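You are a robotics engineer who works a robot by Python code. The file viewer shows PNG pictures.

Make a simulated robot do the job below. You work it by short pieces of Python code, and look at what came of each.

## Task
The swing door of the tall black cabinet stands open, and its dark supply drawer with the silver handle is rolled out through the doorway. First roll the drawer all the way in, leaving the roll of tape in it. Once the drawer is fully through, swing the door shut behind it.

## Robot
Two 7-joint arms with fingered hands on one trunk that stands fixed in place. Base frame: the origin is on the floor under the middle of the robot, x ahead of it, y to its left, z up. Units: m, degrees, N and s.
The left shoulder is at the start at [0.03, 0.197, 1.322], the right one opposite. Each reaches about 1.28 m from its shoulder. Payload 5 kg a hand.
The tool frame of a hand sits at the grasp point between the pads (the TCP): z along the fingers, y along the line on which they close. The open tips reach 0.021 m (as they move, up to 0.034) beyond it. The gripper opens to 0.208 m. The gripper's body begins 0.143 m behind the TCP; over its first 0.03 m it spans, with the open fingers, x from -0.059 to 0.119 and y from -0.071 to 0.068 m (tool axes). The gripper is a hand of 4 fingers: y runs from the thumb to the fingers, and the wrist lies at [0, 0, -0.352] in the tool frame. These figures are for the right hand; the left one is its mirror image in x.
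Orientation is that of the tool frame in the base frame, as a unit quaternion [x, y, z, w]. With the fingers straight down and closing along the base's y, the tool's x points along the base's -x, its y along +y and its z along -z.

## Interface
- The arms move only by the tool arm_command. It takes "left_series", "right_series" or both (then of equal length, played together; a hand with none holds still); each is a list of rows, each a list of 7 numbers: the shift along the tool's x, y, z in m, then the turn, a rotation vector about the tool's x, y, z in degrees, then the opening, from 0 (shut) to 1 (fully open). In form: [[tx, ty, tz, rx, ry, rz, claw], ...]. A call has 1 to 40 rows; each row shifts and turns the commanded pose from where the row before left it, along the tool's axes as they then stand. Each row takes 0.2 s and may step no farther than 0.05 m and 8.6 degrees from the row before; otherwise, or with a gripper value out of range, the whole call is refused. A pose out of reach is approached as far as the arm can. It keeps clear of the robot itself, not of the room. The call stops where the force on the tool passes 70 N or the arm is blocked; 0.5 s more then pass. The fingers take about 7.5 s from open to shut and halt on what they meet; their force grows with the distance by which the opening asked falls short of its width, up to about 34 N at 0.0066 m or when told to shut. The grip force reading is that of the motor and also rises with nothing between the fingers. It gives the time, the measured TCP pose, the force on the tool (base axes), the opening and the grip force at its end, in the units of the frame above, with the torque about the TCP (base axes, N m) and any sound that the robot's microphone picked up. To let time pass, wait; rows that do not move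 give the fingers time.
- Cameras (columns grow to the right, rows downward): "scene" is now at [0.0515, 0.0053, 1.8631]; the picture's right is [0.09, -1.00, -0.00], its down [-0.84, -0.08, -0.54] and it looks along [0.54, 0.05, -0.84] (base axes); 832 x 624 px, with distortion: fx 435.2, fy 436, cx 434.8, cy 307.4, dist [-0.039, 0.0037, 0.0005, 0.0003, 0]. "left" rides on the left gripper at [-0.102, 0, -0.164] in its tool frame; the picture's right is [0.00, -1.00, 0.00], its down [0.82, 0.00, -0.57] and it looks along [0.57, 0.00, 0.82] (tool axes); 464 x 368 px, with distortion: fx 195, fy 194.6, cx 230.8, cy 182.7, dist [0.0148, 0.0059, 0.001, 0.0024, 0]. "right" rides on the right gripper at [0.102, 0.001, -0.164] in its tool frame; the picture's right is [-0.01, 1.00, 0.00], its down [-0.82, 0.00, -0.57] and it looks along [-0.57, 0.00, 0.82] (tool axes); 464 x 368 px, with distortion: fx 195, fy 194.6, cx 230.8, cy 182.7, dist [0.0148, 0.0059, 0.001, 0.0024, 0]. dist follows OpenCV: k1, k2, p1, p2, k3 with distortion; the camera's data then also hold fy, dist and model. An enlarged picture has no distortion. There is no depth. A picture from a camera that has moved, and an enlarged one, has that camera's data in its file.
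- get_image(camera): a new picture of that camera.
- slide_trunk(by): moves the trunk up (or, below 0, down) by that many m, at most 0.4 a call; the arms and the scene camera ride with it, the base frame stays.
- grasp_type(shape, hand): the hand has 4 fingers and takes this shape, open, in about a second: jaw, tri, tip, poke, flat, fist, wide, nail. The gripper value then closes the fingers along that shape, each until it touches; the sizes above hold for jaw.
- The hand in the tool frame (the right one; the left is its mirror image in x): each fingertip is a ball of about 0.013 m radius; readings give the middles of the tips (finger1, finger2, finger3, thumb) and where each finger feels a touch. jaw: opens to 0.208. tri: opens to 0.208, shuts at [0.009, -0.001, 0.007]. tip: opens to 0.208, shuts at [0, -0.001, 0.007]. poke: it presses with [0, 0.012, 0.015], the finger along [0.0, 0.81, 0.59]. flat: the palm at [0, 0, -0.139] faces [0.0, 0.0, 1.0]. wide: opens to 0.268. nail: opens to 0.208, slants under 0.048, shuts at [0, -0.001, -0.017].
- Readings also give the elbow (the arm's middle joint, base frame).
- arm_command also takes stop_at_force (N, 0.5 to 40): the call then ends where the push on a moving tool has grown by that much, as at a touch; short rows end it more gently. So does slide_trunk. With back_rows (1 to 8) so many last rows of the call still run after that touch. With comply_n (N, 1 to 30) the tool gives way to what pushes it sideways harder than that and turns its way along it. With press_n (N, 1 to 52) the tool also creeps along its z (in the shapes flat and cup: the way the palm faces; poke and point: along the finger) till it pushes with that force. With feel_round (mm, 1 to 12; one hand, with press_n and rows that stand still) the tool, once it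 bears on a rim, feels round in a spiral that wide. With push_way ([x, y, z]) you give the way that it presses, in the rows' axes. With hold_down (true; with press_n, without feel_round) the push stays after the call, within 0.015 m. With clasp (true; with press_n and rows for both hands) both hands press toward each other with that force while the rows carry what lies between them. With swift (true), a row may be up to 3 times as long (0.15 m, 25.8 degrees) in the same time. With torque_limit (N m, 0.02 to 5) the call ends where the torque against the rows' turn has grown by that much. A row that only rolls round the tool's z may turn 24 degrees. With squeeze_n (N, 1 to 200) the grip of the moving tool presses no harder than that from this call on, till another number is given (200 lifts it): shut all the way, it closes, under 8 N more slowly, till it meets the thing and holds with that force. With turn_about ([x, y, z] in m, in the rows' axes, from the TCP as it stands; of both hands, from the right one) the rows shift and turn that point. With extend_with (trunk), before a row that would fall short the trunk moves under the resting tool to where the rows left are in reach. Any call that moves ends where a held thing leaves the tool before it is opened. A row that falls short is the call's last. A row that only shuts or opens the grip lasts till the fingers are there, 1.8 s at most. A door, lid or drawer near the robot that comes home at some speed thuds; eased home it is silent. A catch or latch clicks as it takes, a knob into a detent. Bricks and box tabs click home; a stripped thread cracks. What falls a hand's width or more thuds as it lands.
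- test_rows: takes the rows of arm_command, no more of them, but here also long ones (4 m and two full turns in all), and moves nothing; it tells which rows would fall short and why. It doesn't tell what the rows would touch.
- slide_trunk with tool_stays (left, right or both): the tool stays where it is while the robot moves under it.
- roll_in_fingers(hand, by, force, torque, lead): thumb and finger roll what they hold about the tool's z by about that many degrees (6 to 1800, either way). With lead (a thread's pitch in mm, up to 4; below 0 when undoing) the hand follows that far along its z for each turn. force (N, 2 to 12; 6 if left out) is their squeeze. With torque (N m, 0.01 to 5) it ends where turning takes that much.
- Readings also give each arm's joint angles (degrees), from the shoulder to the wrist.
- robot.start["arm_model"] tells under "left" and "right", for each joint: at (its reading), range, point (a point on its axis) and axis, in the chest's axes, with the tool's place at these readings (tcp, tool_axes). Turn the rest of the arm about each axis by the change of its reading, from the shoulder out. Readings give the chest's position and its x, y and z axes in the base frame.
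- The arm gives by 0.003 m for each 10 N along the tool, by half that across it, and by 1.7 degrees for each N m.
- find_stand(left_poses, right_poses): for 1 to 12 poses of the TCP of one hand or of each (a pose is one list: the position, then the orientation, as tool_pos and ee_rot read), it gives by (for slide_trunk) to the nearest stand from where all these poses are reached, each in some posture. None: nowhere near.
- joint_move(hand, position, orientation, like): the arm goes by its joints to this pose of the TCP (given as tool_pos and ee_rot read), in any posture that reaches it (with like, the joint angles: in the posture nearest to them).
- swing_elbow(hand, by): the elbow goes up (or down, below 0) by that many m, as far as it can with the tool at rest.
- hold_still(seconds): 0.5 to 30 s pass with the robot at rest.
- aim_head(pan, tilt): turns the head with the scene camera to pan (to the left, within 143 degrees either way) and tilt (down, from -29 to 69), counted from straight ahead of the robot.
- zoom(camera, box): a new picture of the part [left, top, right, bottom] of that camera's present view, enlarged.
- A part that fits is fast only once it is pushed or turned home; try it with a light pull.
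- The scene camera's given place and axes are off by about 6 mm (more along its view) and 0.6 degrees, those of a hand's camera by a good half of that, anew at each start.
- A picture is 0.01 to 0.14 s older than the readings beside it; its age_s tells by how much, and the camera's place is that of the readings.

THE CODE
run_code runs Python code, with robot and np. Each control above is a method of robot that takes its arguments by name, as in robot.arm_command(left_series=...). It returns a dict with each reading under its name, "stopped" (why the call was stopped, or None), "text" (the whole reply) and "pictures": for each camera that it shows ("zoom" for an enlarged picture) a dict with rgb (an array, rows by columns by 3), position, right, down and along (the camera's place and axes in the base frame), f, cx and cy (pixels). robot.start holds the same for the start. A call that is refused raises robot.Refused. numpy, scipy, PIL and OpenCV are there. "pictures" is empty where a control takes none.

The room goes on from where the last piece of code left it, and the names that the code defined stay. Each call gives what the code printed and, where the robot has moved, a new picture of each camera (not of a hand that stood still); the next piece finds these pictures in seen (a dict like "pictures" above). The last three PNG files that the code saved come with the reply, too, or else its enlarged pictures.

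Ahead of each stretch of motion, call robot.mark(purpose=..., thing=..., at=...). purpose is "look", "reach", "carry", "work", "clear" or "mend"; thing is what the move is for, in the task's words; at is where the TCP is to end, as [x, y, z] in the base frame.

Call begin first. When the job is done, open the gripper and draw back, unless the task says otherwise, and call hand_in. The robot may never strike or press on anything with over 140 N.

Request:
begin()

```text
The code runs in /workdir/runs/start0.
t: 0.0
left_tool_pos: [0.7163, 0.1888, 1.1229]
left_ee_rot: [0.001, 1.0, 0.0, 0.0]
left_wrist_force: [0.5, 0.0, -0.3]
left_wrist_torque: [0.02, -0.02, -0.03]
left_grip_width: 0.2081
left_finger_force: 0.1
left_shape: jaw
left_fingertips: [[-0.0369, 0.1166, 0.0079], [-0.0004, 0.1168, 0.0086], [0.0369, 0.1169, 0.0078], [-0.0003, -0.1197, 0.006]]
left_joint angles: [-24.5, 36.5, -27.8, 92.7, -4.9, 54.5, 94.3]
left_elbow: [0.3248, 0.2169, 1.6995]
right_tool_pos: [0.7814, -0.4166, 1.0497]
right_ee_rot: [0.0, 1.0, 0.001, 0.0]
right_wrist_force: [0.3, 0.4, -0.6]
right_wrist_torque: [0.01, -0.01, 0.01]
right_grip_width: 0.2079
right_finger_force: 0.1
right_shape: jaw
right_fingertips: [[0.037, 0.1153, 0.0089], [-0.0002, 0.116, 0.0086], [-0.0378, 0.1165, 0.009], [0.0, -0.1195, 0.0063]]
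right_joint angles: [14.9, 42.6, 2.6, 75.3, -24.8, 59.7, -90.8]
right_elbow: [0.3769, -0.3923, 1.5928]
trunk travel left (down, up): [-0.174, 0.316]
chest position: [0.0055, -0.0015, 1.3206]
chest axes: [[1.0, -0.0002, -0.0045], [0.0002, 1.0, 0.0008], [0.0045, -0.0008, 1.0]]
head pan, tilt: [5.4, 57.0]
at 0 s; pictures: scene, right, left
```

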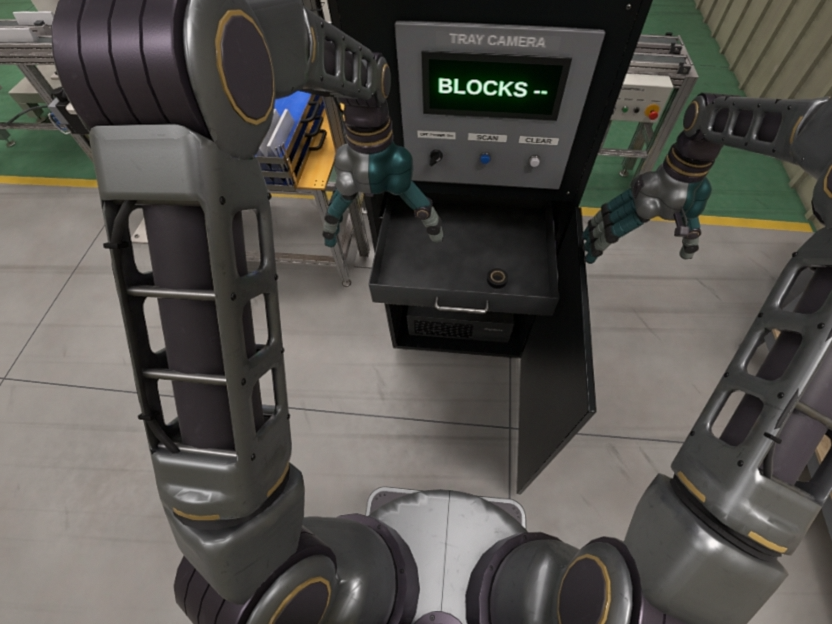

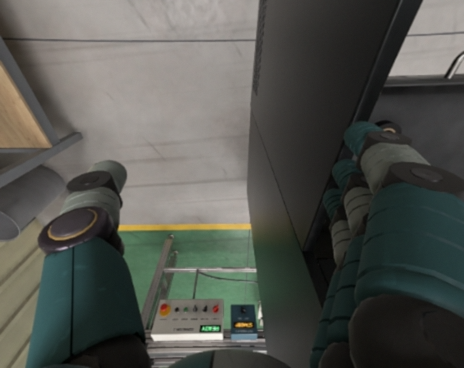

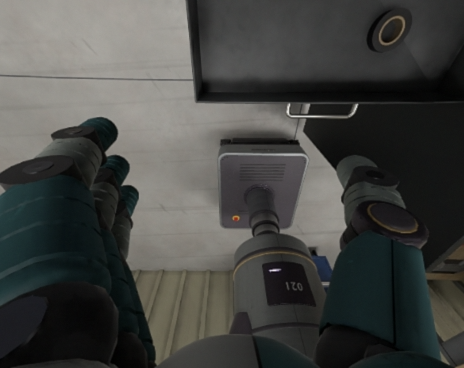

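```python
import json
from PIL import Image
print(robot.start.keys())
P0=robot.start['pictures']
for k,v in P0.items():
    print(k,{a:b for a,b in v.items() if a!='rgb'})
print(robot.start['arm_model'])
z1=robot.zoom(camera='scene',box=[340,170,640,395])
z2=robot.zoom(camera='scene',box=[440,330,680,510])
z3=robot.zoom(camera='scene',box=[330,0,690,270])
for z in (z1,z2,z3):
    print({a:b for a,b in z['pictures']['zoom'].items() if a!='rgb'}, z['pictures']['zoom']['rgb'].shape)
```

```text
dict_keys(['stopped', 'text', 't', 'left_tool_pos', 'left_ee_rot', 'left_wrist_force', 'left_wrist_torque', 'left_grip_width', 'left_finger_force', 'left_shape', 'left_fingertips', 'left_joint angles', 'left_elbow', 'right_tool_pos', 'right_ee_rot', 'right_wrist_force', 'right_wrist_torque', 'right_grip_width', 'right_finger_force', 'right_shape', 'right_fingertips', 'right_joint angles', 'right_elbow', 'trunk travel left (down, up)', 'chest position', 'chest axes', 'head pan, tilt', 'pictures', 'arm_model'])
scene {'position': array([0.0515, 0.0053, 1.8631]), 'right': array([ 0.0944, -0.9955, -0.0013]), 'down': array([-0.8375, -0.0787, -0.5407]), 'along': array([ 0.5381,  0.0521, -0.8412]), 'f': 435.2, 'cx': 434.8, 'cy': 307.4, 'fy': 436.0, 'dist': array([-0.039 ,  0.0037,  0.0005,  0.0003,  0.    ]), 'model': 'radial', 'age_s': 0.085}
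right {'position': array([ 0.68  , -0.4154,  1.2123]), 'right': array([6.1e-03, 1.0e+00, 2.0e-04]), 'down': array([ 0.8211, -0.0051,  0.5708]), 'along': array([ 0.5708, -0.0034, -0.8212]), 'f': 195.0, 'cx': 230.8, 'cy': 182.7, 'fy': 194.6, 'dist': array([0.0148, 0.0059, 0.001 , 0.0024, 0.    ]), 'model': 'radial', 'age_s': 0.068}
left {'position': array([0.819 , 0.1895, 1.2871]), 'right': array([ 0.0046, -1.    , -0.0011]), 'down': array([-0.8207, -0.0045,  0.5713]), 'along': array([-0.5713, -0.0018, -0.8207]), 'f': 195.0, 'cx': 230.8, 'cy': 182.7, 'fy': 194.6, 'dist': array([0.0148, 0.0059, 0.001 , 0.0024, 0.    ]), 'model': 'radial', 'age_s': 0.086}
{'left': {'at': [-24.5, 36.54, -27.76, 92.7, -4.85, 54.47, 94.31], 'range': [[-129.0, 129.0], [-84.0, 118.0], [-147.0, 147.0], [2.0, 147.0], [-164.0, 164.0], [-115.0, 115.0], [-172.0, 172.0]], 'point': [[0.0248, 0.1368, -0.1655], [0.024, 0.198, 0.0017], [0.1012, 0.2043, 0.1225], [0.3177, 0.2166, 0.3813], [0.4579, 0.2097, 0.3353], [0.703, 0.1911, 0.1629], [0.7036, 0.191, 0.0929]], 'axis': [[-0.0043, 0.3437, 0.9391], [0.4161, 0.8545, -0.3109], [-0.5379, -0.0443, -0.8418], [0.0267, 0.9972, -0.0695], [-0.8163, 0.0619, 0.5743], [0.0754, 0.9972, -0.0003], [-0.0084, 0.0009, 1.0]], 'slides': [False, False, False, False, False, False, False], 'tcp': [0.706, 0.1907, -0.1893], 'tool_axes': [[-1.0, 0.0002, -0.0084], [0.0002, 1.0, -0.0009], [0.0084, -0.0009, -1.0]]}, 'right': {'at': [14.88, 42.64, 2.65, 75.26, -24.83, 59.66, -90.8], 'range': [[-129.0, 129.0], [-84.0, 118.0], [-147.0, 147.0], [2.0, 147.0], [-164.0, 164.0], [-115.0, 115.0], [-172.0, 172.0]], 'point': [[0.0248, -0.1349, -0.1653], [0.024, -0.1958, 0.002], [0.1176, -0.2553, 0.0931], [0.3671, -0.3902, 0.2762], [0.5088, -0.4103, 0.2398], [0.7692, -0.4141, 0.0903], [0.7698, -0.4141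, 0.0203]], 'axis': [[0.0043, 0.3421, -0.9397], [0.2552, 0.9082, 0.3318], [0.6519, -0.4151, 0.6347], [0.222, 0.9047, 0.3637], [0.8671, -0.0126, -0.498], [0.0142, 0.9999, -0.0004], [0.0083, -0.0006, -1.0]], 'slides': [False, False, False, False, False, False, False], 'tcp': [0.7722, -0.4143, -0.2619], 'tool_axes': [[-1.0, 0.0002, -0.0083], [0.0002, 1.0, -0.0006], [0.0083, -0.0006, -1.0]]}}
{'position': array([0.0515, 0.0053, 1.8631]), 'right': array([ 0.0944, -0.9955, -0.0013]), 'down': array([-0.8375, -0.0787, -0.5407]), 'along': array([ 0.5381,  0.0521, -0.8412]), 'f': 1194.3, 'cx': 261.7, 'cy': 383.0, 'age_s': 0.085} (627, 832, 3)
{'position': array([0.0515, 0.0053, 1.8631]), 'right': array([ 0.0944, -0.9955, -0.0013]), 'down': array([-0.8375, -0.0787, -0.5407]), 'along': array([ 0.5381,  0.0521, -0.8412]), 'f': 1478.6, 'cx': -17.7, 'cy': -75.0, 'age_s': 0.085} (627, 832, 3)
{'position': array([0.0515, 0.0053, 1.8631]), 'right': array([ 0.0944, -0.9955, -0.0013]), 'down': array([-0.8375, -0.0787, -0.5407]), 'along': array([ 0.5381,  0.0521, -0.8412]), 'f': 975.0, 'cx': 240.7, 'cy': 710.9, 'age_s': 0.085} (627, 832, 3)
at 0 s; pictures: 002_zoom.png, 003_zoom.png, 004_zoom.png
```

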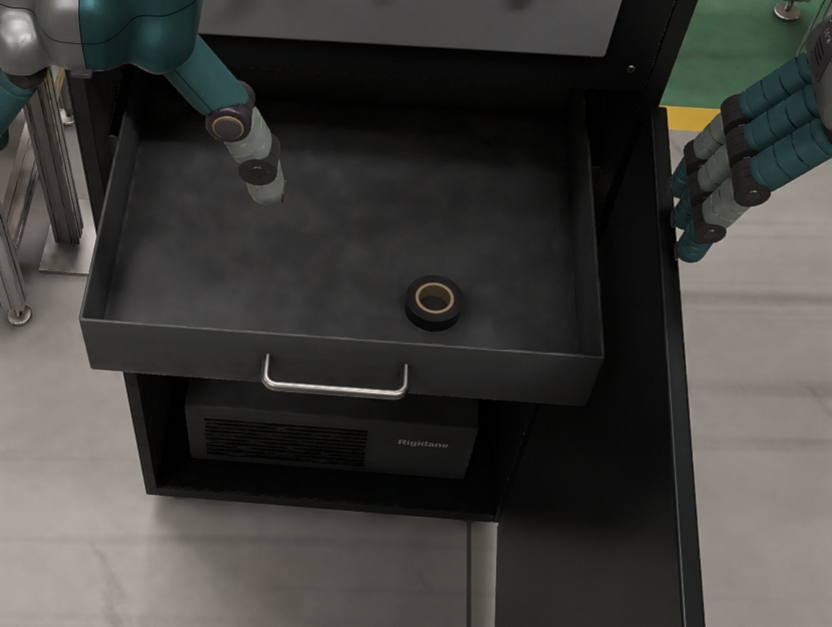

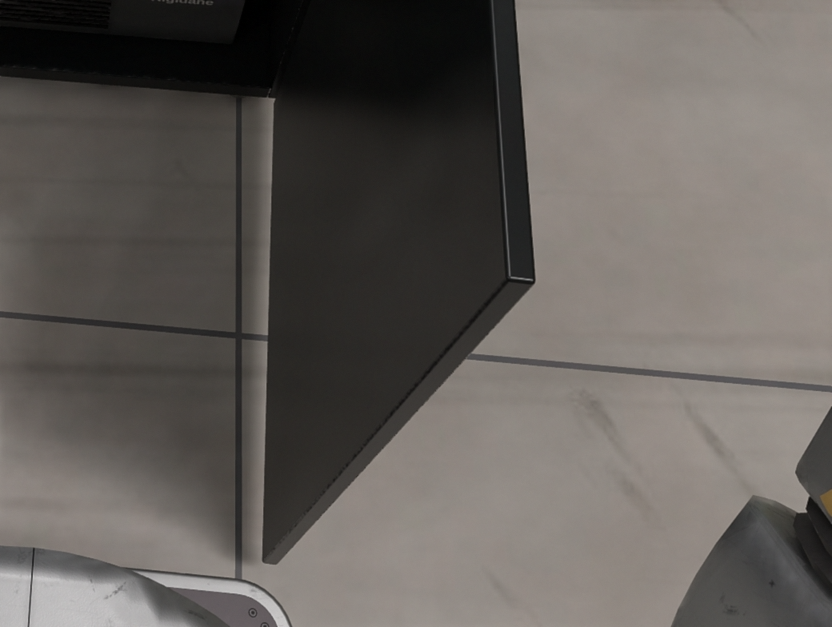

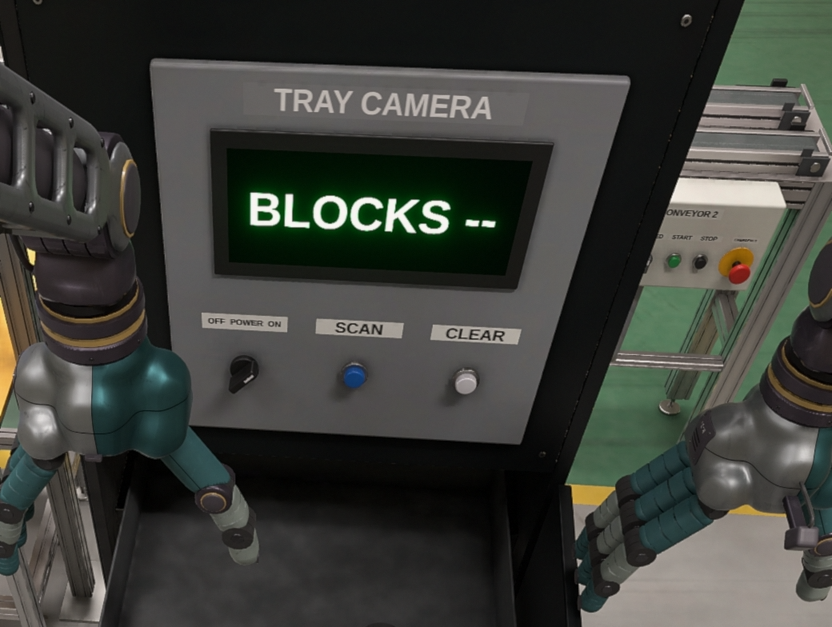

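```python
import cv2
Z1=z1['pictures']['zoom'];Z2=z2['pictures']['zoom'];Z3=z3['pictures']['zoom']
def gam(im,g=0.55):
    return (255*(im/255.)**g).astype(np.uint8)
ZL=robot.zoom(camera='left',box=[170,0,464,220])['pictures']['zoom']
ZR=robot.zoom(camera='right',box=[220,0,464,190])['pictures']['zoom']
ZR2=robot.zoom(camera='right',box=[200,160,440,340])['pictures']['zoom']
for n,z in (('a',ZL),('b',ZR),('c',ZR2)):
    Image.fromarray(gam(z['rgb'])).save(f'{n}.png')
    print({a:b for a,b in z.items() if a!='rgb'}, z['rgb'].shape)
```

```text
{'position': array([0.819 , 0.1895, 1.2871]), 'right': array([ 0.0046, -1.    , -0.0011]), 'down': array([-0.8207, -0.0045,  0.5713]), 'along': array([-0.5713, -0.0018, -0.8207]), 'f': 317.3, 'cx': 98.9, 'cy': 298.6, 'age_s': 0.086} (374, 464, 3)
{'position': array([ 0.68  , -0.4154,  1.2123]), 'right': array([6.1e-03, 1.0e+00, 2.0e-04]), 'down': array([ 0.8211, -0.0051,  0.5708]), 'along': array([ 0.5708, -0.0034, -0.8212]), 'f': 383.9, 'cx': 21.7, 'cy': 357.3, 'age_s': 0.068} (374, 464, 3)
{'position': array([ 0.68  , -0.4154,  1.2123]), 'right': array([6.1e-03, 1.0e+00, 2.0e-04]), 'down': array([ 0.8211, -0.0051,  0.5708]), 'along': array([ 0.5708, -0.0034, -0.8212]), 'f': 386.9, 'cx': 61.1, 'cy': 55.2, 'age_s': 0.068} (374, 464, 3)
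at 0 s; pictures: a.png, b.png, c.png
```

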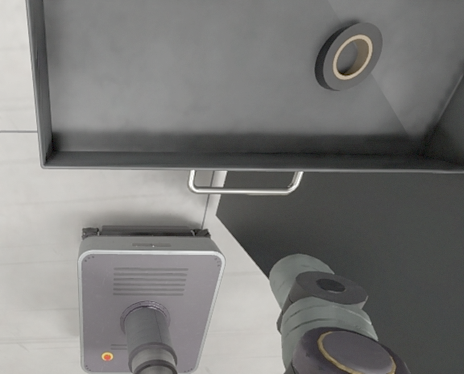

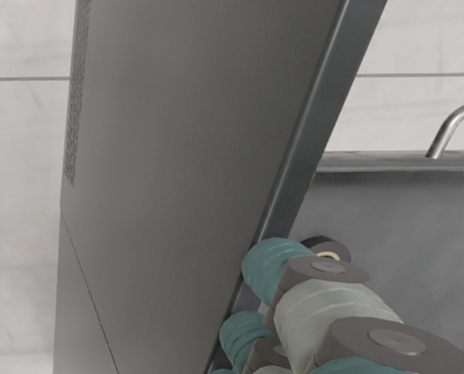

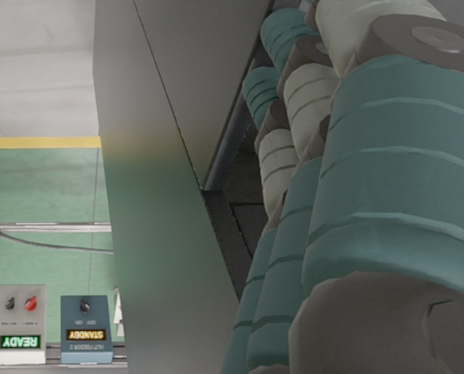

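```python
def ray(c,u,v):
    if 'dist' in c:
        K=np.array([[c['f'],0,c['cx']],[0,c.get('fy',c['f']),c['cy']],[0,0,1]])
        x,y=cv2.undistortPoints(np.array([[[u,v]]],float),K,np.array(c['dist']))[0,0]
    else:
        x=(u-c['cx'])/c['f'];y=(v-c['cy'])/c['f']
    d=x*np.array(c['right'])+y*np.array(c['down'])+np.array(c['along'])
    return np.array(c['position']),d/np.linalg.norm(d)
def tri(*obs):
    A=np.zeros((3,3));b=np.zeros(3);rs=[]
    for c,u,v in obs:
        o,d=ray(c,u,v);M=np.eye(3)-np.outer(d,d);A+=M;b+=M@o;rs.append((o,M))
    p=np.linalg.solve(A,b)
    return p.round(4),[round(float(np.linalg.norm(M@(p-o))),4) for o,M in rs]
def onpl(c,u,v,ax,val):
    o,d=ray(c,u,v);return (o+d*(val-o[ax])/d[ax]).round(4)
def proj(c,p):
    q=np.array(p)-c['position'];x=q@c['right']/(q@c['along']);y=q@c['down']/(q@c['along'])
    if 'dist' in c:
        k1,k2,p1,p2,k3=c['dist'];r2=x*x+y*y;s=1+k1*r2+k2*r2*r2
        x,y=x*s+2*p1*x*y+p2*(r2+2*x*x),y*s+p1*(r2+2*y*y)+2*p2*x*y
    return np.array([c['cx']+c['f']*x,c['cy']+c.get('fy',c['f'])*y])
print('drawer front-left top',tri((Z1,81,319),(ZL,42,167)))
print('handle left bend',tri((Z1,268,383),(ZL,193,188)))
print('handle right bend',tri((Z1,402,393),(ZL,290,191)))
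print('tape top',tri((Z1,434,297),(ZL,353,57)))
print('handle right root',tri((Z1,406,366),(ZR,433,156)))
print('door hinge top outer',tri((Z1,666,108),(ZR2,203,190)))
print('door hinge top inner',tri((Z1,652,108),(ZR2,222,190)))
for z in (0.0,0.03,0.06,0.1):
    print(z,'door free bottom',onpl(Z2,263,562,2,z),onpl(Z2,276,564,2,z),'hinge bottom',onpl(Z2,273,97,2,z),'left bottom',onpl(Z1,147,494,2,z))
for z in (0.8,0.85,0.9,0.95):
    print(z,'door free top',onpl(Z2,509,280,2,z),onpl(Z2,534,281,2,z),'hinge top',onpl(Z1,652,108,2,z),onpl(Z1,666,108,2,z))
Z4=robot.zoom(camera='scene',box=[520,170,620,270])['pictures']['zoom']
Z5=robot.zoom(camera='scene',box=[345,170,465,290])['pictures']['zoom']
Z6=robot.zoom(camera='scene',box=[360,260,560,370])['pictures']['zoom']
for n,z in (('a',Z4),('b',Z5),('c',Z6)):
    Image.fromarray(gam(z['rgb'],0.45)).save(f'{n}.png')
```

```text
drawer front-left top (array([0.7324, 0.2549, 0.8909]), [0.0018, 0.0018])
handle left bend (array([0.6983, 0.0623, 0.8524]), [0.0008, 0.0008])
handle right bend (array([ 0.6962, -0.0704,  0.8542]), [0.0029, 0.0029])
tape top (array([ 0.8407, -0.1046,  0.8268]), [0.0013, 0.0013])
handle right root (array([ 0.7273, -0.0759,  0.858 ]), [0.001, 0.001])
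door hinge top outer (array([ 0.9416, -0.306 ,  1.0245]), [0.0014, 0.0014])
door hinge top inner (array([ 0.9393, -0.292 ,  1.0259]), [0.0011, 0.0011])
0.0 door free bottom [ 0.39   -0.2909  0.    ] [ 0.3893 -0.306   0.    ] hinge bottom [ 0.9976 -0.3094  0.    ] left bottom [0.9946 0.2988 0.    ]
0.03 door free bottom [ 0.3846 -0.2861  0.03  ] [ 0.3838 -0.301   0.03  ] hinge bottom [ 0.9824 -0.3044  0.03  ] left bottom [0.9794 0.294  0.03  ]
0.06 door free bottom [ 0.3791 -0.2813  0.06  ] [ 0.3784 -0.296   0.06  ] hinge bottom [ 0.9671 -0.2993  0.06  ] left bottom [0.9642 0.2893 0.06  ]
0.1 door free bottom [ 0.3719 -0.275   0.1   ] [ 0.3711 -0.2893  0.1   ] hinge bottom [ 0.9468 -0.2925  0.1   ] left bottom [0.944 0.283 0.1  ]
0.8 door free top [ 0.4571 -0.3464  0.8   ] [ 0.4581 -0.3647  0.8   ] hinge top [ 1.1808 -0.3729  0.8   ] [ 1.1824 -0.3902  0.8   ]
0.85 door free top [ 0.438  -0.3299  0.85  ] [ 0.4389 -0.3473  0.85  ] hinge top [ 1.1277 -0.3551  0.85  ] [ 1.1292 -0.3716  0.85  ]
0.9 door free top [ 0.419  -0.3133  0.9   ] [ 0.4198 -0.3299  0.9   ] hinge top [ 1.0746 -0.3373  0.9   ] [ 1.0761 -0.353   0.9   ]
0.95 door free top [ 0.3999 -0.2968  0.95  ] [ 0.4007 -0.3125  0.95  ] hinge top [ 1.0215 -0.3195  0.95  ] [ 1.0229 -0.3344  0.95  ]
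at 0 s; pictures: a.png, b.png, c.png
```

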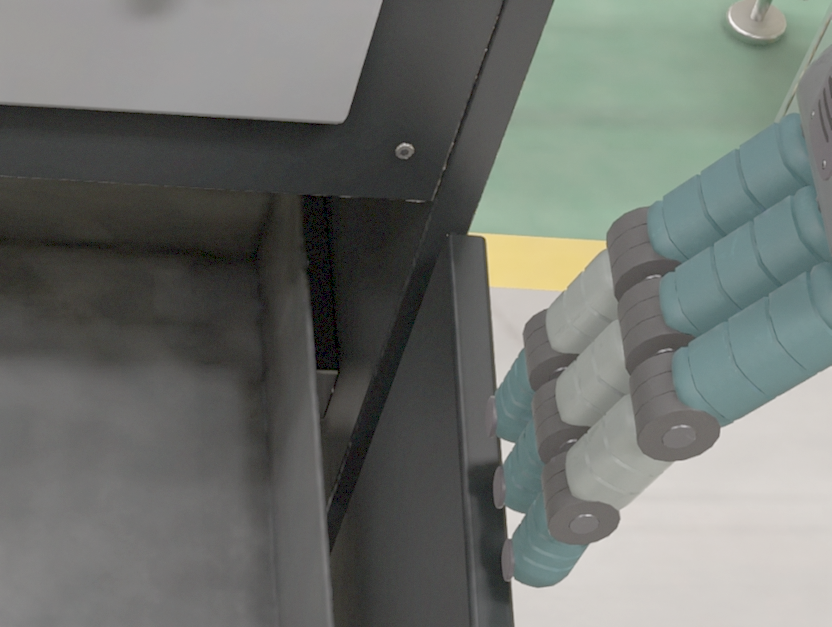

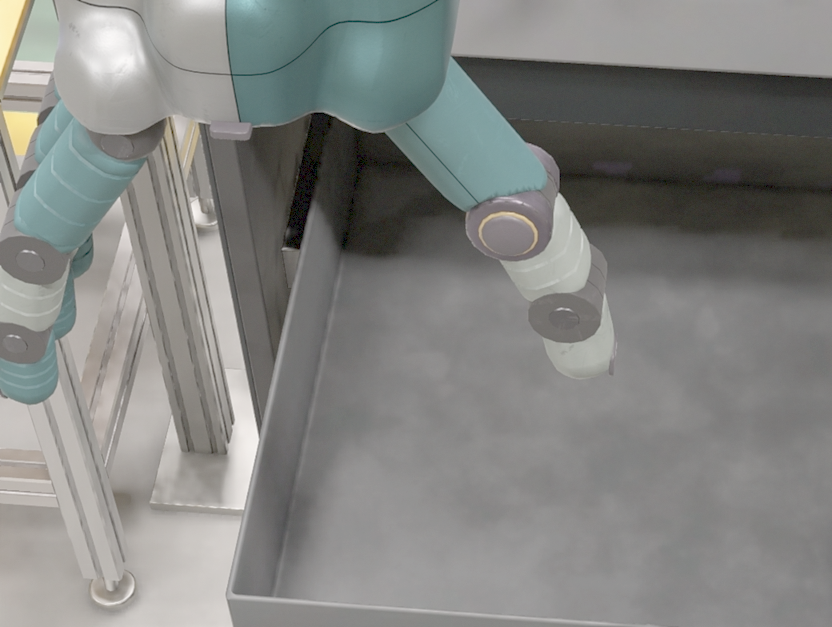

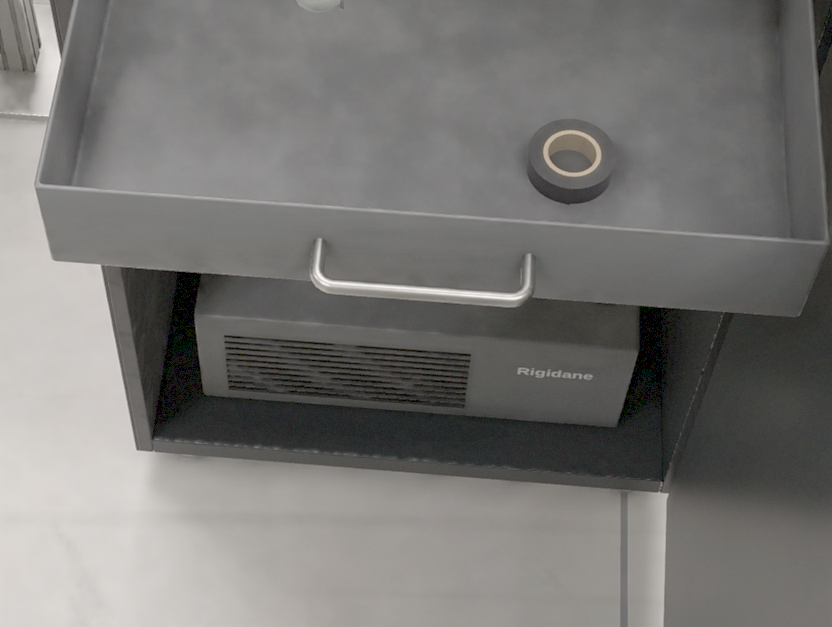

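```python
def plane(c,a,b):
    o,d1=ray(c,*a);_,d2=ray(c,*b);n=np.cross(d1,d2);return o,n/np.linalg.norm(n)
def hit(c,u,v,pl):
    o,d=ray(c,u,v);return (o+d*((pl[0]-o)@pl[1])/(d@pl[1])).round(4)
plo=plane(ZR,(345,0),(232,305)); pli=plane(ZR,(386,0),(290,236))
print('outer top',hit(Z4,486,237,plo),hit(Z2,534,281,plo))
print('inner top',hit(Z4,449,235,pli),hit(Z2,508,280,pli))
for x in (0.93,0.945,0.96):
    print(x,'doorway top right',onpl(Z4,431,201,0,x),'left',onpl(Z5,300,112,0,x),'panel bottom right',onpl(Z4,345,123,0,x),'buttons',onpl(Z3,243,372,0,x-0.02),onpl(Z3,354,376,0,x-.02),onpl(Z3,466,381,0,x-.02))
print('drawer front top',onpl(Z6,36,186,2,0.891),onpl(Z6,829,242,2,0.891))
print('drawer front bottom',onpl(Z6,53,259,0,0.732),onpl(Z6,800,316,0,0.73))
print('drawer rear floor',onpl(Z4,260,262,2,0.81),onpl(Z5,365,170,2,0.81))
print('rail front',onpl(Z4,338,371,2,0.86),onpl(Z4,317,371,2,0.86),onpl(Z5,283,248,2,0.86))
print('cab bottom',onpl(Z6,137,449,2,0.1),onpl(Z6,661,491,2,0.1))
print('handle bar',onpl(Z6,335,288,2,0.853),onpl(Z6,505,299,2,0.853))
from scipy.spatial.transform import Rotation as R
for h in ('left','right'):
    p=np.array(robot.start[h+'_tool_pos']);Rm=R.from_quat(robot.start[h+'_ee_rot']).as_matrix()
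    for t in robot.start[h+'_fingertips']:
        q=p+Rm@np.array(t);print(h,q.round(3),proj(Z4 if h=='right' else Z5,q).round())
```

```text
outer top [ 0.9428 -0.3069  1.0262] [ 0.3739 -0.2881  1.0201]
inner top [ 0.9402 -0.2903  1.0283] [ 0.3743 -0.2741  1.017 ]
0.93 doorway top right [ 0.93   -0.2745  1.0563] left [0.93   0.231  1.0485] panel bottom right [ 0.93   -0.2293  1.0953] buttons [0.91   0.0851 1.1869] [ 0.91   -0.0322  1.1904] [ 0.91   -0.1487  1.1927]
0.945 doorway top right [ 0.945  -0.2792  1.0425] left [0.945  0.2348 1.0346] panel bottom right [ 0.945  -0.2333  1.0822] buttons [0.925  0.0865 1.1751] [ 0.925  -0.0329  1.1787] [ 0.925  -0.1514  1.181 ]
0.96 doorway top right [ 0.96   -0.284   1.0288] left [0.96   0.2387 1.0207] panel bottom right [ 0.96   -0.2373  1.0691] buttons [0.94   0.0879 1.1633] [ 0.94   -0.0335  1.1669] [ 0.94   -0.1541  1.1692]
drawer front top [0.7316 0.254  0.891 ] [ 0.7355 -0.2664  0.891 ]
drawer front bottom [0.732  0.2535 0.8027] [ 0.73   -0.266   0.8084]
drawer rear floor [ 1.1424 -0.2641  0.81  ] [1.1371 0.2459 0.81  ]
rail front [ 1.0179 -0.2869  0.86  ] [ 1.017  -0.2764  0.86  ] [1.0147 0.2746 0.86  ]
cab bottom [0.9449 0.2836 0.1   ] [ 0.9476 -0.2874  0.1   ]
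handle bar [0.6944 0.0514 0.853 ] [ 0.6964 -0.0612  0.853 ]
left [0.753 0.305 1.115] [ 60. 260.]
left [0.717 0.306 1.114] [ 42. 321.]
left [0.68  0.306 1.115] [ 22. 383.]
left [0.716 0.069 1.117] [573. 355.]
right [ 0.744 -0.301  1.041] [527. 572.]
right [ 0.782 -0.301  1.041] [517. 498.]
right [ 0.819 -0.3    1.041] [506. 427.]
right [ 0.781 -0.536  1.043] [1128.  538.]
at 0 s; pictures: none, as the robot has not moved
```

```python
from scipy.spatial.transform import Slerp
TIP=np.array([0,0.1165,0.0086])
def ori(yaw,a):
    a=np.radians(a);n=np.array([np.cos(np.radians(yaw)),np.sin(np.radians(yaw)),0]);up=np.array([0,0,1.])
    z=n*np.sin(a)-up*np.cos(a);y=n*np.cos(a)+up*np.sin(a)
    return R.from_matrix(np.c_[np.cross(y,z),y,z])
def pose(r,h): return np.array(r[h+'_tool_pos'],float),R.from_quat(r[h+'_ee_rot'])
def tipof(P): return P[0]+P[1].apply(TIP)
def fromtip(t,Q): return np.array(t)-Q.apply(TIP),Q
def rows(P,poses,claw=1.0):
    out=[];p,Q=P
    for p2,Q2 in poses:
        out.append([*map(float,Q.inv().apply(p2-p)),*map(float,np.degrees((Q.inv()*Q2).as_rotvec())),claw]);p,Q=p2,Q2
    return out
def prof(n,ramp=0.3):
    t=(np.arange(n)+.5)/n;v=np.minimum(1,np.minimum(t,1-t)/ramp);v=np.sin(v*np.pi/2);return np.cumsum(v)/v.sum()
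def bez(pts,s):
    pts=[np.array(p,float) for p in pts]
    def ev(t):
        q=pts
        while len(q)>1:q=[a*(1-t)+b*t for a,b in zip(q,q[1:])]
        return q[0]
    T=np.linspace(0,1,200);C=np.array([ev(t) for t in T]);L=np.r_[0,np.cumsum(np.linalg.norm(np.diff(C,axis=0),axis=1))]
    return [ev(np.interp(x*L[-1],L,T)) for x in s]
def handpts(h):
    pts=[]
    for x in (-.037,0,.037):
        for y,z,r in ((.117,.008,.013),(.112,-.03,.018),(.098,-.065,.02),(.075,-.1,.02),(.05,-.14,.025)):pts.append((x,y,z,r))
    for y,z,r in ((-.119,.006,.013),(-.115,-.03,.018),(-.1,-.065,.022),(-.05,-.14,.025)):pts.append((0,y,z,r))
    pts+= [((.102 if h=='right' else -.102),0,-.164,.03),(0,0,-.19,.08),(0,0,-.27,.05),(0,0,-.352,.07)]
    return np.array(pts)
def boxd(p,lo,hi): return np.linalg.norm(np.maximum(0,np.maximum(np.array(lo)-p,p-np.array(hi))),axis=1)
def clear(h,P,boxes):
    H=handpts(h);W=P[0]+P[1].apply(H[:,:3]);return {k:round(float((boxd(W,*b)-H[:,3]).min()),3) for k,b in boxes.items()}
boxes={'drawer':((.731,-.267,.803),(1.15,.255,.892)),'handle':((.69,-.08,.847),(.735,.07,.86)),'door':((.37,-.305,.1),(.943,-.273,1.024)),'panel':((.9,-.3,1.035),(1.4,.29,2))}
PL=pose(robot.start,'left');PR=pose(robot.start,'right')
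N=18;s=prof(N)
QL=ori(0,40);QR=ori(88,40)
tl=bez([tipof(PL),(0.66,0.22,0.99),(0.63,0.14,0.855),(0.695,0.14,0.85)],s)
tr=bez([tipof(PR),(0.77,-0.37,1.075),(0.60,-0.385,0.99),(0.572,-0.335,0.955)],s)
sl=Slerp([0,1],R.concatenate([PL[1],QL]));sr=Slerp([0,1],R.concatenate([PR[1],QR]))
pl=[fromtip(t,sl(min(1,x))) for t,x in zip(tl,s)];pr=[fromtip(t,sr(min(1,x))) for t,x in zip(tr,s)]
for a,b in zip(pl,pr):print(a[0].round(3),clear('left',a,boxes),b[0].round(3),clear('right',b,boxes)['door'])
RL=rows(PL,pl);RR=rows(PR,pr)
for rr in (RL,RR):
    a=np.array(rr);print(np.linalg.norm(a[:,:3],axis=1).max(),np.linalg.norm(a[:,3:6],axis=1).max())
print(robot.test_rows(left_series=RL,right_series=RR)['text'])
# whole job, coarse
print(robot.test_rows(left_series=rows(PL,pl+[fromtip((x,0.14,0.85),QL) for x in (0.8,0.9,1.0,1.04)]))['text'])
HG=np.array([0.942,-0.295,0])
def arc(P,deg,H=HG):
    Rz=R.from_euler('z',-deg,degrees=True);return H+Rz.apply(P[0]-H),Rz*P[1]
Lpark=fromtip((0.70,0.45,1.0),QL)
print(robot.test_rows(left_series=rows(PL,pl+[Lpark]*10),right_series=rows(PR,pr+[arc(pr[-1],d) for d in np.linspace(9.3,93,10)]))['text'])
```

```text
[0.713 0.187 1.12 ] {'drawer': 0.209, 'handle': 0.24, 'door': 0.339, 'panel': 0.056} [ 0.781 -0.419  1.05 ] 0.006
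[0.704 0.182 1.11 ] {'drawer': 0.199, 'handle': 0.228, 'door': 0.332, 'panel': 0.068} [ 0.779 -0.426  1.05 ] 0.009
[0.691 0.174 1.094] {'drawer': 0.185, 'handle': 0.21, 'door': 0.322, 'panel': 0.087} [ 0.772 -0.437  1.049] 0.016
[0.674 0.165 1.074] {'drawer': 0.172, 'handle': 0.188, 'door': 0.312, 'panel': 0.112} [ 0.761 -0.449  1.045] 0.024
[0.655 0.156 1.05 ] {'drawer': 0.156, 'handle': 0.169, 'door': 0.303, 'panel': 0.141} [ 0.746 -0.459  1.038] 0.031
[0.637 0.149 1.025] {'drawer': 0.138, 'handle': 0.157, 'door': 0.297, 'panel': 0.168} [ 0.729 -0.466  1.027] 0.036
[0.62  0.143 0.999] {'drawer': 0.121, 'handle': 0.152, 'door': 0.297, 'panel': 0.177} [ 0.712 -0.471  1.016] 0.039
[0.605 0.138 0.974] {'drawer': 0.104, 'handle': 0.154, 'door': 0.299, 'panel': 0.187} [ 0.694 -0.474  1.003] 0.042
[0.592 0.134 0.948] {'drawer': 0.087, 'handle': 0.161, 'door': 0.295, 'panel': 0.199} [ 0.677 -0.475  0.99 ] 0.044
[0.581 0.131 0.922] {'drawer': 0.073, 'handle': 0.136, 'door': 0.278, 'panel': 0.211} [ 0.66  -0.475  0.976] 0.045
[0.572 0.13  0.896] {'drawer': 0.061, 'handle': 0.112, 'door': 0.267, 'panel': 0.225} [ 0.643 -0.473  0.962] 0.045
[0.565 0.129 0.87 ] {'drawer': 0.052, 'handle': 0.088, 'door': 0.261, 'panel': 0.239} [ 0.626 -0.469  0.948] 0.044
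[0.563 0.128 0.844] {'drawer': 0.048, 'handle': 0.065, 'door': 0.26, 'panel': 0.252} [ 0.61  -0.464  0.933] 0.041
[0.565 0.129 0.819] {'drawer': 0.048, 'handle': 0.045, 'door': 0.261, 'panel': 0.263} [ 0.595 -0.456  0.918] 0.036
[0.573 0.131 0.799] {'drawer': 0.043, 'handle': 0.03, 'door': 0.265, 'panel': 0.269} [ 0.582 -0.448  0.905] 0.03
[0.586 0.134 0.787] {'drawer': 0.034, 'handle': 0.022, 'door': 0.272, 'panel': 0.268} [ 0.574 -0.439  0.895] 0.023
[0.596 0.138 0.783] {'drawer': 0.026, 'handle': 0.02, 'door': 0.278, 'panel': 0.264} [ 0.57  -0.432  0.889] 0.018
[0.6   0.14  0.782] {'drawer': 0.023, 'handle': 0.02, 'door': 0.281, 'panel': 0.263} [ 0.569 -0.43   0.887] 0.016
0.03175771625551123 6.852781485225519
0.022694622199071413 2.8324074982471736
every row is in reach
left fingertips at the last pose, as now bent (base frame): [[0.694, 0.104, 0.853], [0.694, 0.141, 0.853], [0.694, 0.178, 0.853], [0.511, 0.14, 0.702]]
right fingertips at the last pose, as now bent (base frame): [[0.534, -0.333, 0.955], [0.571, -0.334, 0.955], [0.608, -0.335, 0.955], [0.565, -0.516, 0.807]]
every row is in reach
left fingertips at the last pose, as now bent (base frame): [[1.039, 0.105, 0.853], [1.039, 0.142, 0.853], [1.039, 0.179, 0.853], [0.856, 0.141, 0.702]]
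every row is in reach
left fingertips at the last pose, as now bent (base frame): [[0.698, 0.414, 1.002], [0.698, 0.451, 1.002], [0.698, 0.488, 1.002], [0.515, 0.45, 0.851]]
right fingertips at the last pose, as now bent (base frame): [[0.924, 0.114, 0.955], [0.921, 0.078, 0.955], [0.918, 0.041, 0.955], [0.74, 0.093, 0.806]]
at 0 s; pictures: scene
```

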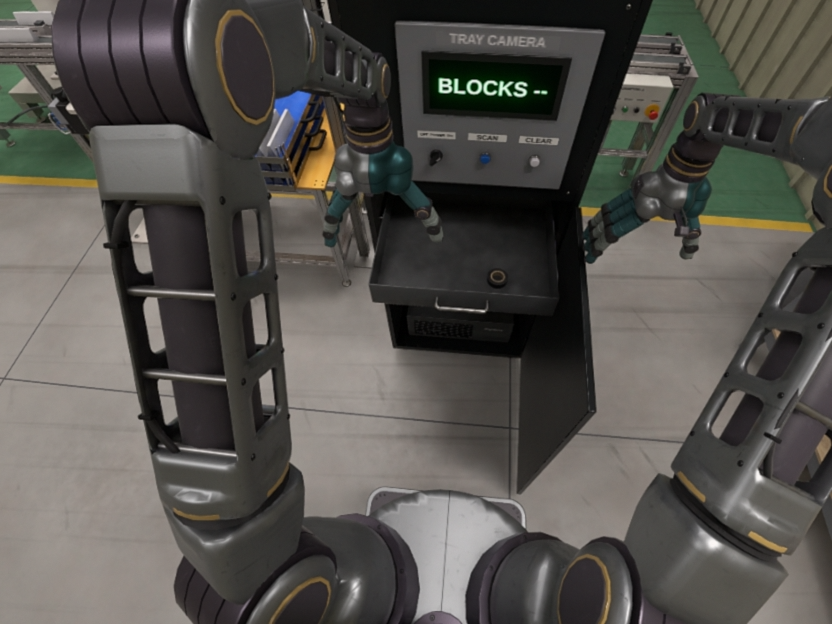

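```python
robot.mark(purpose='reach',thing='supply drawer (left hand), swing door (right hand)',at=[float(x) for x in pl[-1][0]])
r=robot.arm_command(left_series=RL,right_series=RR)
print(r['text'])
```

```text
t: 4.9
left_tool_pos: [0.5987, 0.1405, 0.7836]
left_ee_rot: [0.663, 0.666, 0.243, 0.241]
left_wrist_force: [-0.2, -0.8, 0.0]
left_wrist_torque: [0.0, -0.04, 0.01]
left_grip_width: 0.2081
left_finger_force: 0.1
left_shape: jaw
left_fingertips: [[-0.0369, 0.1166, 0.0079], [-0.0004, 0.1168, 0.0086], [0.0369, 0.1169, 0.0078], [-0.0003, -0.1197, 0.006]]
left_joint angles: [-58.1, 101.9, -52.9, 134.8, -8.3, -60.5, 68.3]
left_elbow: [0.3042, -0.1985, 1.3362]
right_tool_pos: [0.5672, -0.4287, 0.8873]
right_ee_rot: [0.018, 0.94, 0.342, 0.006]
right_wrist_force: [0.3, 0.1, 0.6]
right_wrist_torque: [-0.03, -0.01, 0.01]
right_grip_width: 0.2079
right_finger_force: 0.1
right_shape: jaw
right_fingertips: [[0.037, 0.1153, 0.0089], [-0.0002, 0.116, 0.0086], [-0.0378, 0.1165, 0.009], [0.0, -0.1195, 0.0063]]
right_joint angles: [55.5, 48.4, 19.3, 89.9, 1.8, 55.5, -130.1]
right_elbow: [0.2588, -0.5853, 1.4876]
left joints allow a turn about the tool's z of: [40.0, -290.0]
right joints allow a turn about the tool's z of: [340.0, -80.0]
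trunk travel left (down, up): [-0.174, 0.316]
chest position: [0.0033, -0.0028, 1.3205]
chest axes: [[1.0, 0.0, -0.0032], [0.0, 1.0, 0.0027], [0.0032, -0.0027, 1.0]]
head pan, tilt: [5.4, 57.0]
at 5 s; pictures: scene, right, left
```

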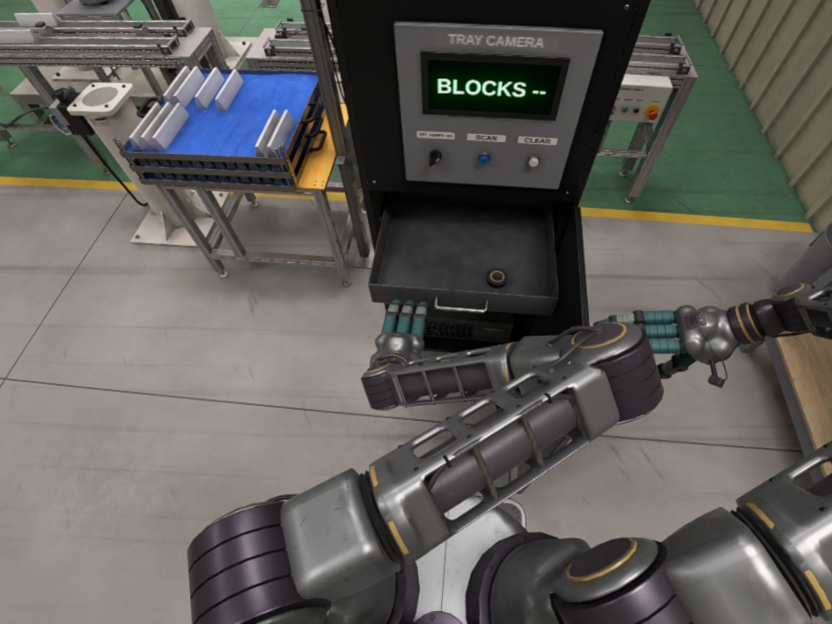

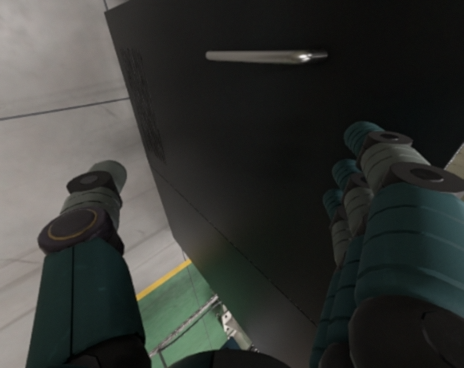

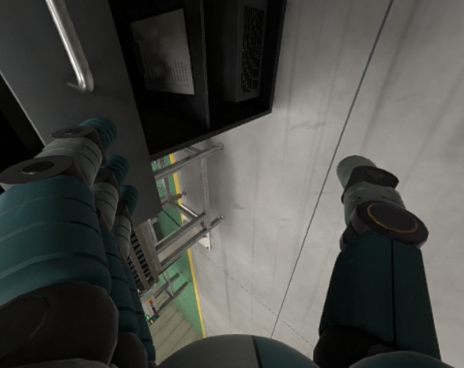

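```python
S1=dict(seen)
def short(r,h):
    P=pose(r,h);print('t',r['t'],'stop',r['stopped'],'tip',tipof(P).round(4),'F',r[h+'_wrist_force'],'elbow',r[h+'_elbow'],r[h+'_joint angles'])
    for l in r['text'].splitlines():
        if any(w in l.lower() for w in ('sound','touch','heard','click','thud')):print('  ',l)
def line(P,d,s): return [(P[0]+np.array(d)*x,P[1]) for x in s]
robot.mark(purpose='work',thing='supply drawer',at=[0.90,0.14,0.783])
P=pose(r,'left')
r=robot.arm_command(left_series=rows(P,line(P,(0.04,0,0),np.linspace(1/8,1,8))),stop_at_force=25)
short(r,'left')
if r['stopped'] is None and np.linalg.norm(r['left_wrist_force'])<20:
    P=pose(r,'left');d=0.945-tipof(P)[0]
    r=robot.arm_command(left_series=rows(P,line(P,(d,0,0),prof(16,0.3))))
    short(r,'left')
print(r['text'])
```

```text
t 7.0 stop None tip [0.7321 0.1401 0.8512] F [-2.2, 0.7, -0.1] elbow [0.3167, -0.1875, 1.3372] [-56.2, 101.1, -55.4, 130.4, -11.3, -57.4, 69.2]
   left_touch: [[-0.0422, 0.1277, 0.0192], [-0.0034, 0.1285, 0.0189], -, -]
t 10.4 stop None tip [0.9454 0.1416 0.8517] F [-2.4, 0.3, -0.7] elbow [0.4124, -0.0951, 1.3603] [-41.9, 95.5, -61.5, 101.2, -29.0, -38.1, 76.3]
   left_touch: [[-0.0385, 0.1278, 0.019], -, -, -]
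t: 10.4
left_tool_pos: [0.851, 0.1414, 0.7829]
left_ee_rot: [0.663, 0.664, 0.243, 0.244]
left_wrist_force: [-2.4, 0.3, -0.7]
left_wrist_torque: [-0.06, -0.19, -0.06]
left_grip_width: 0.2082
left_finger_force: 0.1
left_shape: jaw
left_fingertips: [[-0.0372, 0.1164, 0.0081], [0.0002, 0.1168, 0.0091], [0.0373, 0.1164, 0.0086], [-0.0003, -0.1197, 0.006]]
left_touch: [[-0.0385, 0.1278, 0.019], -, -, -]
left_joint angles: [-41.9, 95.5, -61.5, 101.2, -29.0, -38.1, 76.3]
left_elbow: [0.4124, -0.0951, 1.3603]
right_tool_pos: [0.5676, -0.4288, 0.8872]
right_ee_rot: [0.018, 0.94, 0.342, 0.005]
right_wrist_force: [0.7, -0.6, 0.3]
right_wrist_torque: [-0.01, -0.03, -0.01]
right_grip_width: 0.2079
right_finger_force: 0.1
right_shape: jaw
right_fingertips: [[0.037, 0.1153, 0.0089], [-0.0002, 0.116, 0.0086], [-0.0378, 0.1165, 0.009], [0.0, -0.1195, 0.0063]]
right_joint angles: [55.6, 48.6, 19.3, 89.7, 1.7, 55.5, -130.2]
right_elbow: [0.2587, -0.585, 1.4855]
left joints allow a turn about the tool's z of: [280.0, -300.0]
trunk travel left (down, up): [-0.174, 0.316]
chest position: [0.005, -0.004, 1.3233]
chest axes: [[1.0, 0.0001, -0.0039], [0.0, 1.0, 0.0025], [0.0039, -0.0025, 1.0]]
head pan, tilt: [5.4, 57.0]
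at 10 s; pictures: scene, left
```

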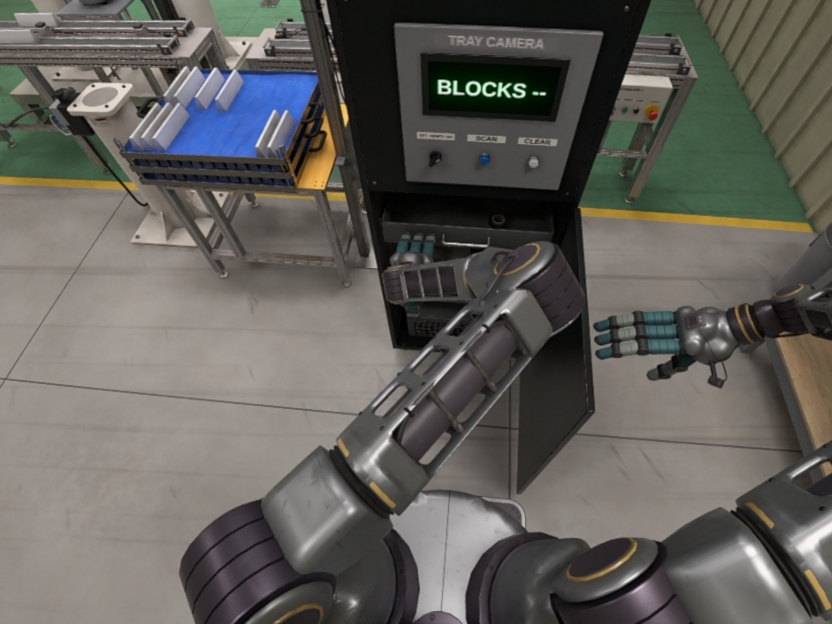

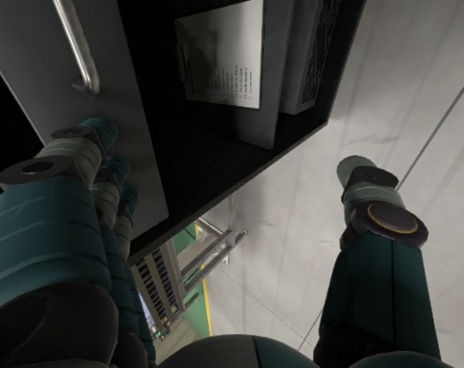

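```python
S2=dict(seen)
P=pose(r,'left')
r=robot.arm_command(left_series=rows(P,line(P,(0.10,0,0),np.linspace(1/28,1,28))),stop_at_force=7)
short(r,'left')
print(r['text'])
```

```text
t 13.9 stop stopped in row 15 (left hand): the force on the tool changed by as much as was asked; the commanded pose now lies on the row's line, as far along as the tool got tip [0.9915 0.1405 0.852 ] F [-2.4, -0.2, 1.6] elbow [0.4277, -0.0715, 1.3625] [-38.3, 94.2, -61.0, 94.1, -33.0, -33.7, 77.8]
   left_touch: [[-0.0353, 0.1284, 0.0194], [0.0012, 0.1277, 0.0187], [0.0392, 0.1263, 0.0195], -]
   heard: thud
t: 13.9
left_tool_pos: [0.8977, 0.1409, 0.7824]
left_ee_rot: [0.664, 0.662, 0.247, 0.246]
left_wrist_force: [-2.4, -0.2, 1.6]
left_wrist_torque: [0.07, -0.26, -0.01]
left_grip_width: 0.2078
left_finger_force: 0.1
left_shape: jaw
left_fingertips: [[-0.0372, 0.1164, 0.0081], [0.0002, 0.1172, 0.0076], [0.0373, 0.1164, 0.0086], [-0.0003, -0.1197, 0.006]]
left_touch: [[-0.0353, 0.1284, 0.0194], [0.0012, 0.1277, 0.0187], [0.0392, 0.1263, 0.0195], -]
left_joint angles: [-38.3, 94.2, -61.0, 94.1, -33.0, -33.7, 77.8]
left_elbow: [0.4277, -0.0715, 1.3625]
right_tool_pos: [0.5677, -0.4289, 0.8872]
right_ee_rot: [0.018, 0.94, 0.342, 0.005]
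right_wrist_force: [-0.1, 0.1, 0.7]
right_wrist_torque: [0.0, -0.02, 0.03]
right_grip_width: 0.2079
right_finger_force: 0.1
right_shape: jaw
right_fingertips: [[0.037, 0.1153, 0.0089], [-0.0002, 0.116, 0.0086], [-0.0378, 0.1165, 0.009], [0.0, -0.1195, 0.0063]]
right_joint angles: [55.6, 48.4, 19.4, 89.8, 1.8, 55.6, -130.1]
right_elbow: [0.2575, -0.5854, 1.4884]
left joints allow a turn about the tool's z of: [280.0, -300.0]
trunk travel left (down, up): [-0.175, 0.315]
chest position: [0.0048, -0.0028, 1.3213]
chest axes: [[1.0, 0.0, -0.004], [0.0001, 1.0, 0.0025], [0.004, -0.0025, 1.0]]
head pan, tilt: [5.4, 57.0]
heard: thud
stopped in row 15 (left hand): the force on the tool changed by as much as was asked; the commanded pose now lies on the row's line, as far along as the tool got
at 14 s; pictures: scene, left
```

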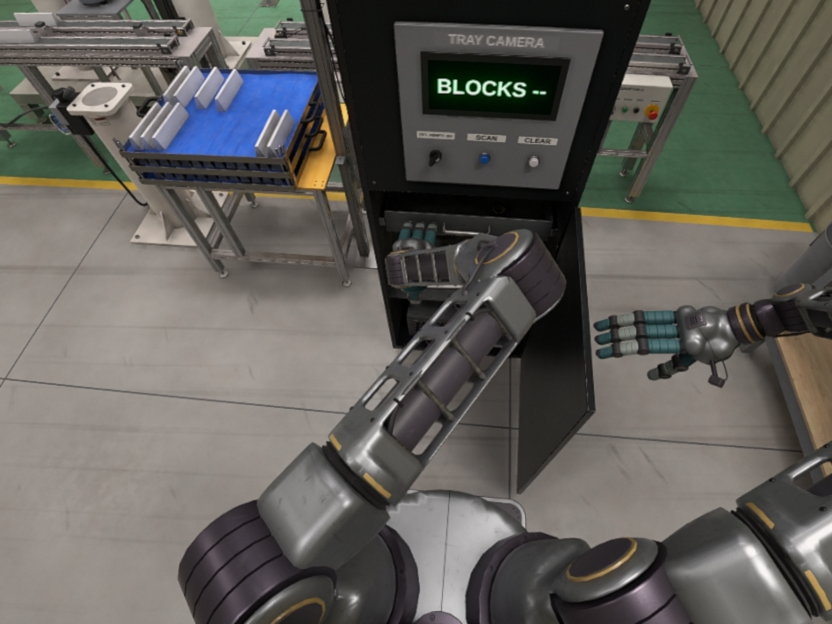

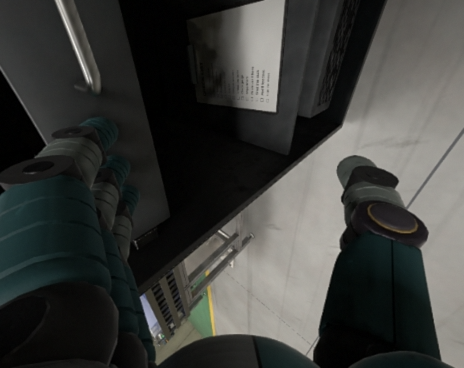

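```python
S3=dict(seen)
Z7=robot.zoom(camera='scene',box=[370,160,600,290])['pictures']['zoom']
Z8=robot.zoom(camera='left',box=[60,130,260,300])['pictures']['zoom']
Z9=robot.get_image(camera='right')['pictures']['right']
for n,z in (('a',Z7),('b',Z8),('c',Z9)):
    im=Image.fromarray(gam(z['rgb'],0.45))
    if n!='a': im=im.resize((im.width*2,im.height*2),Image.BICUBIC)
    im.save(f'{n}.png')
```

```text
at 14 s; pictures: a.png, b.png, c.png
```

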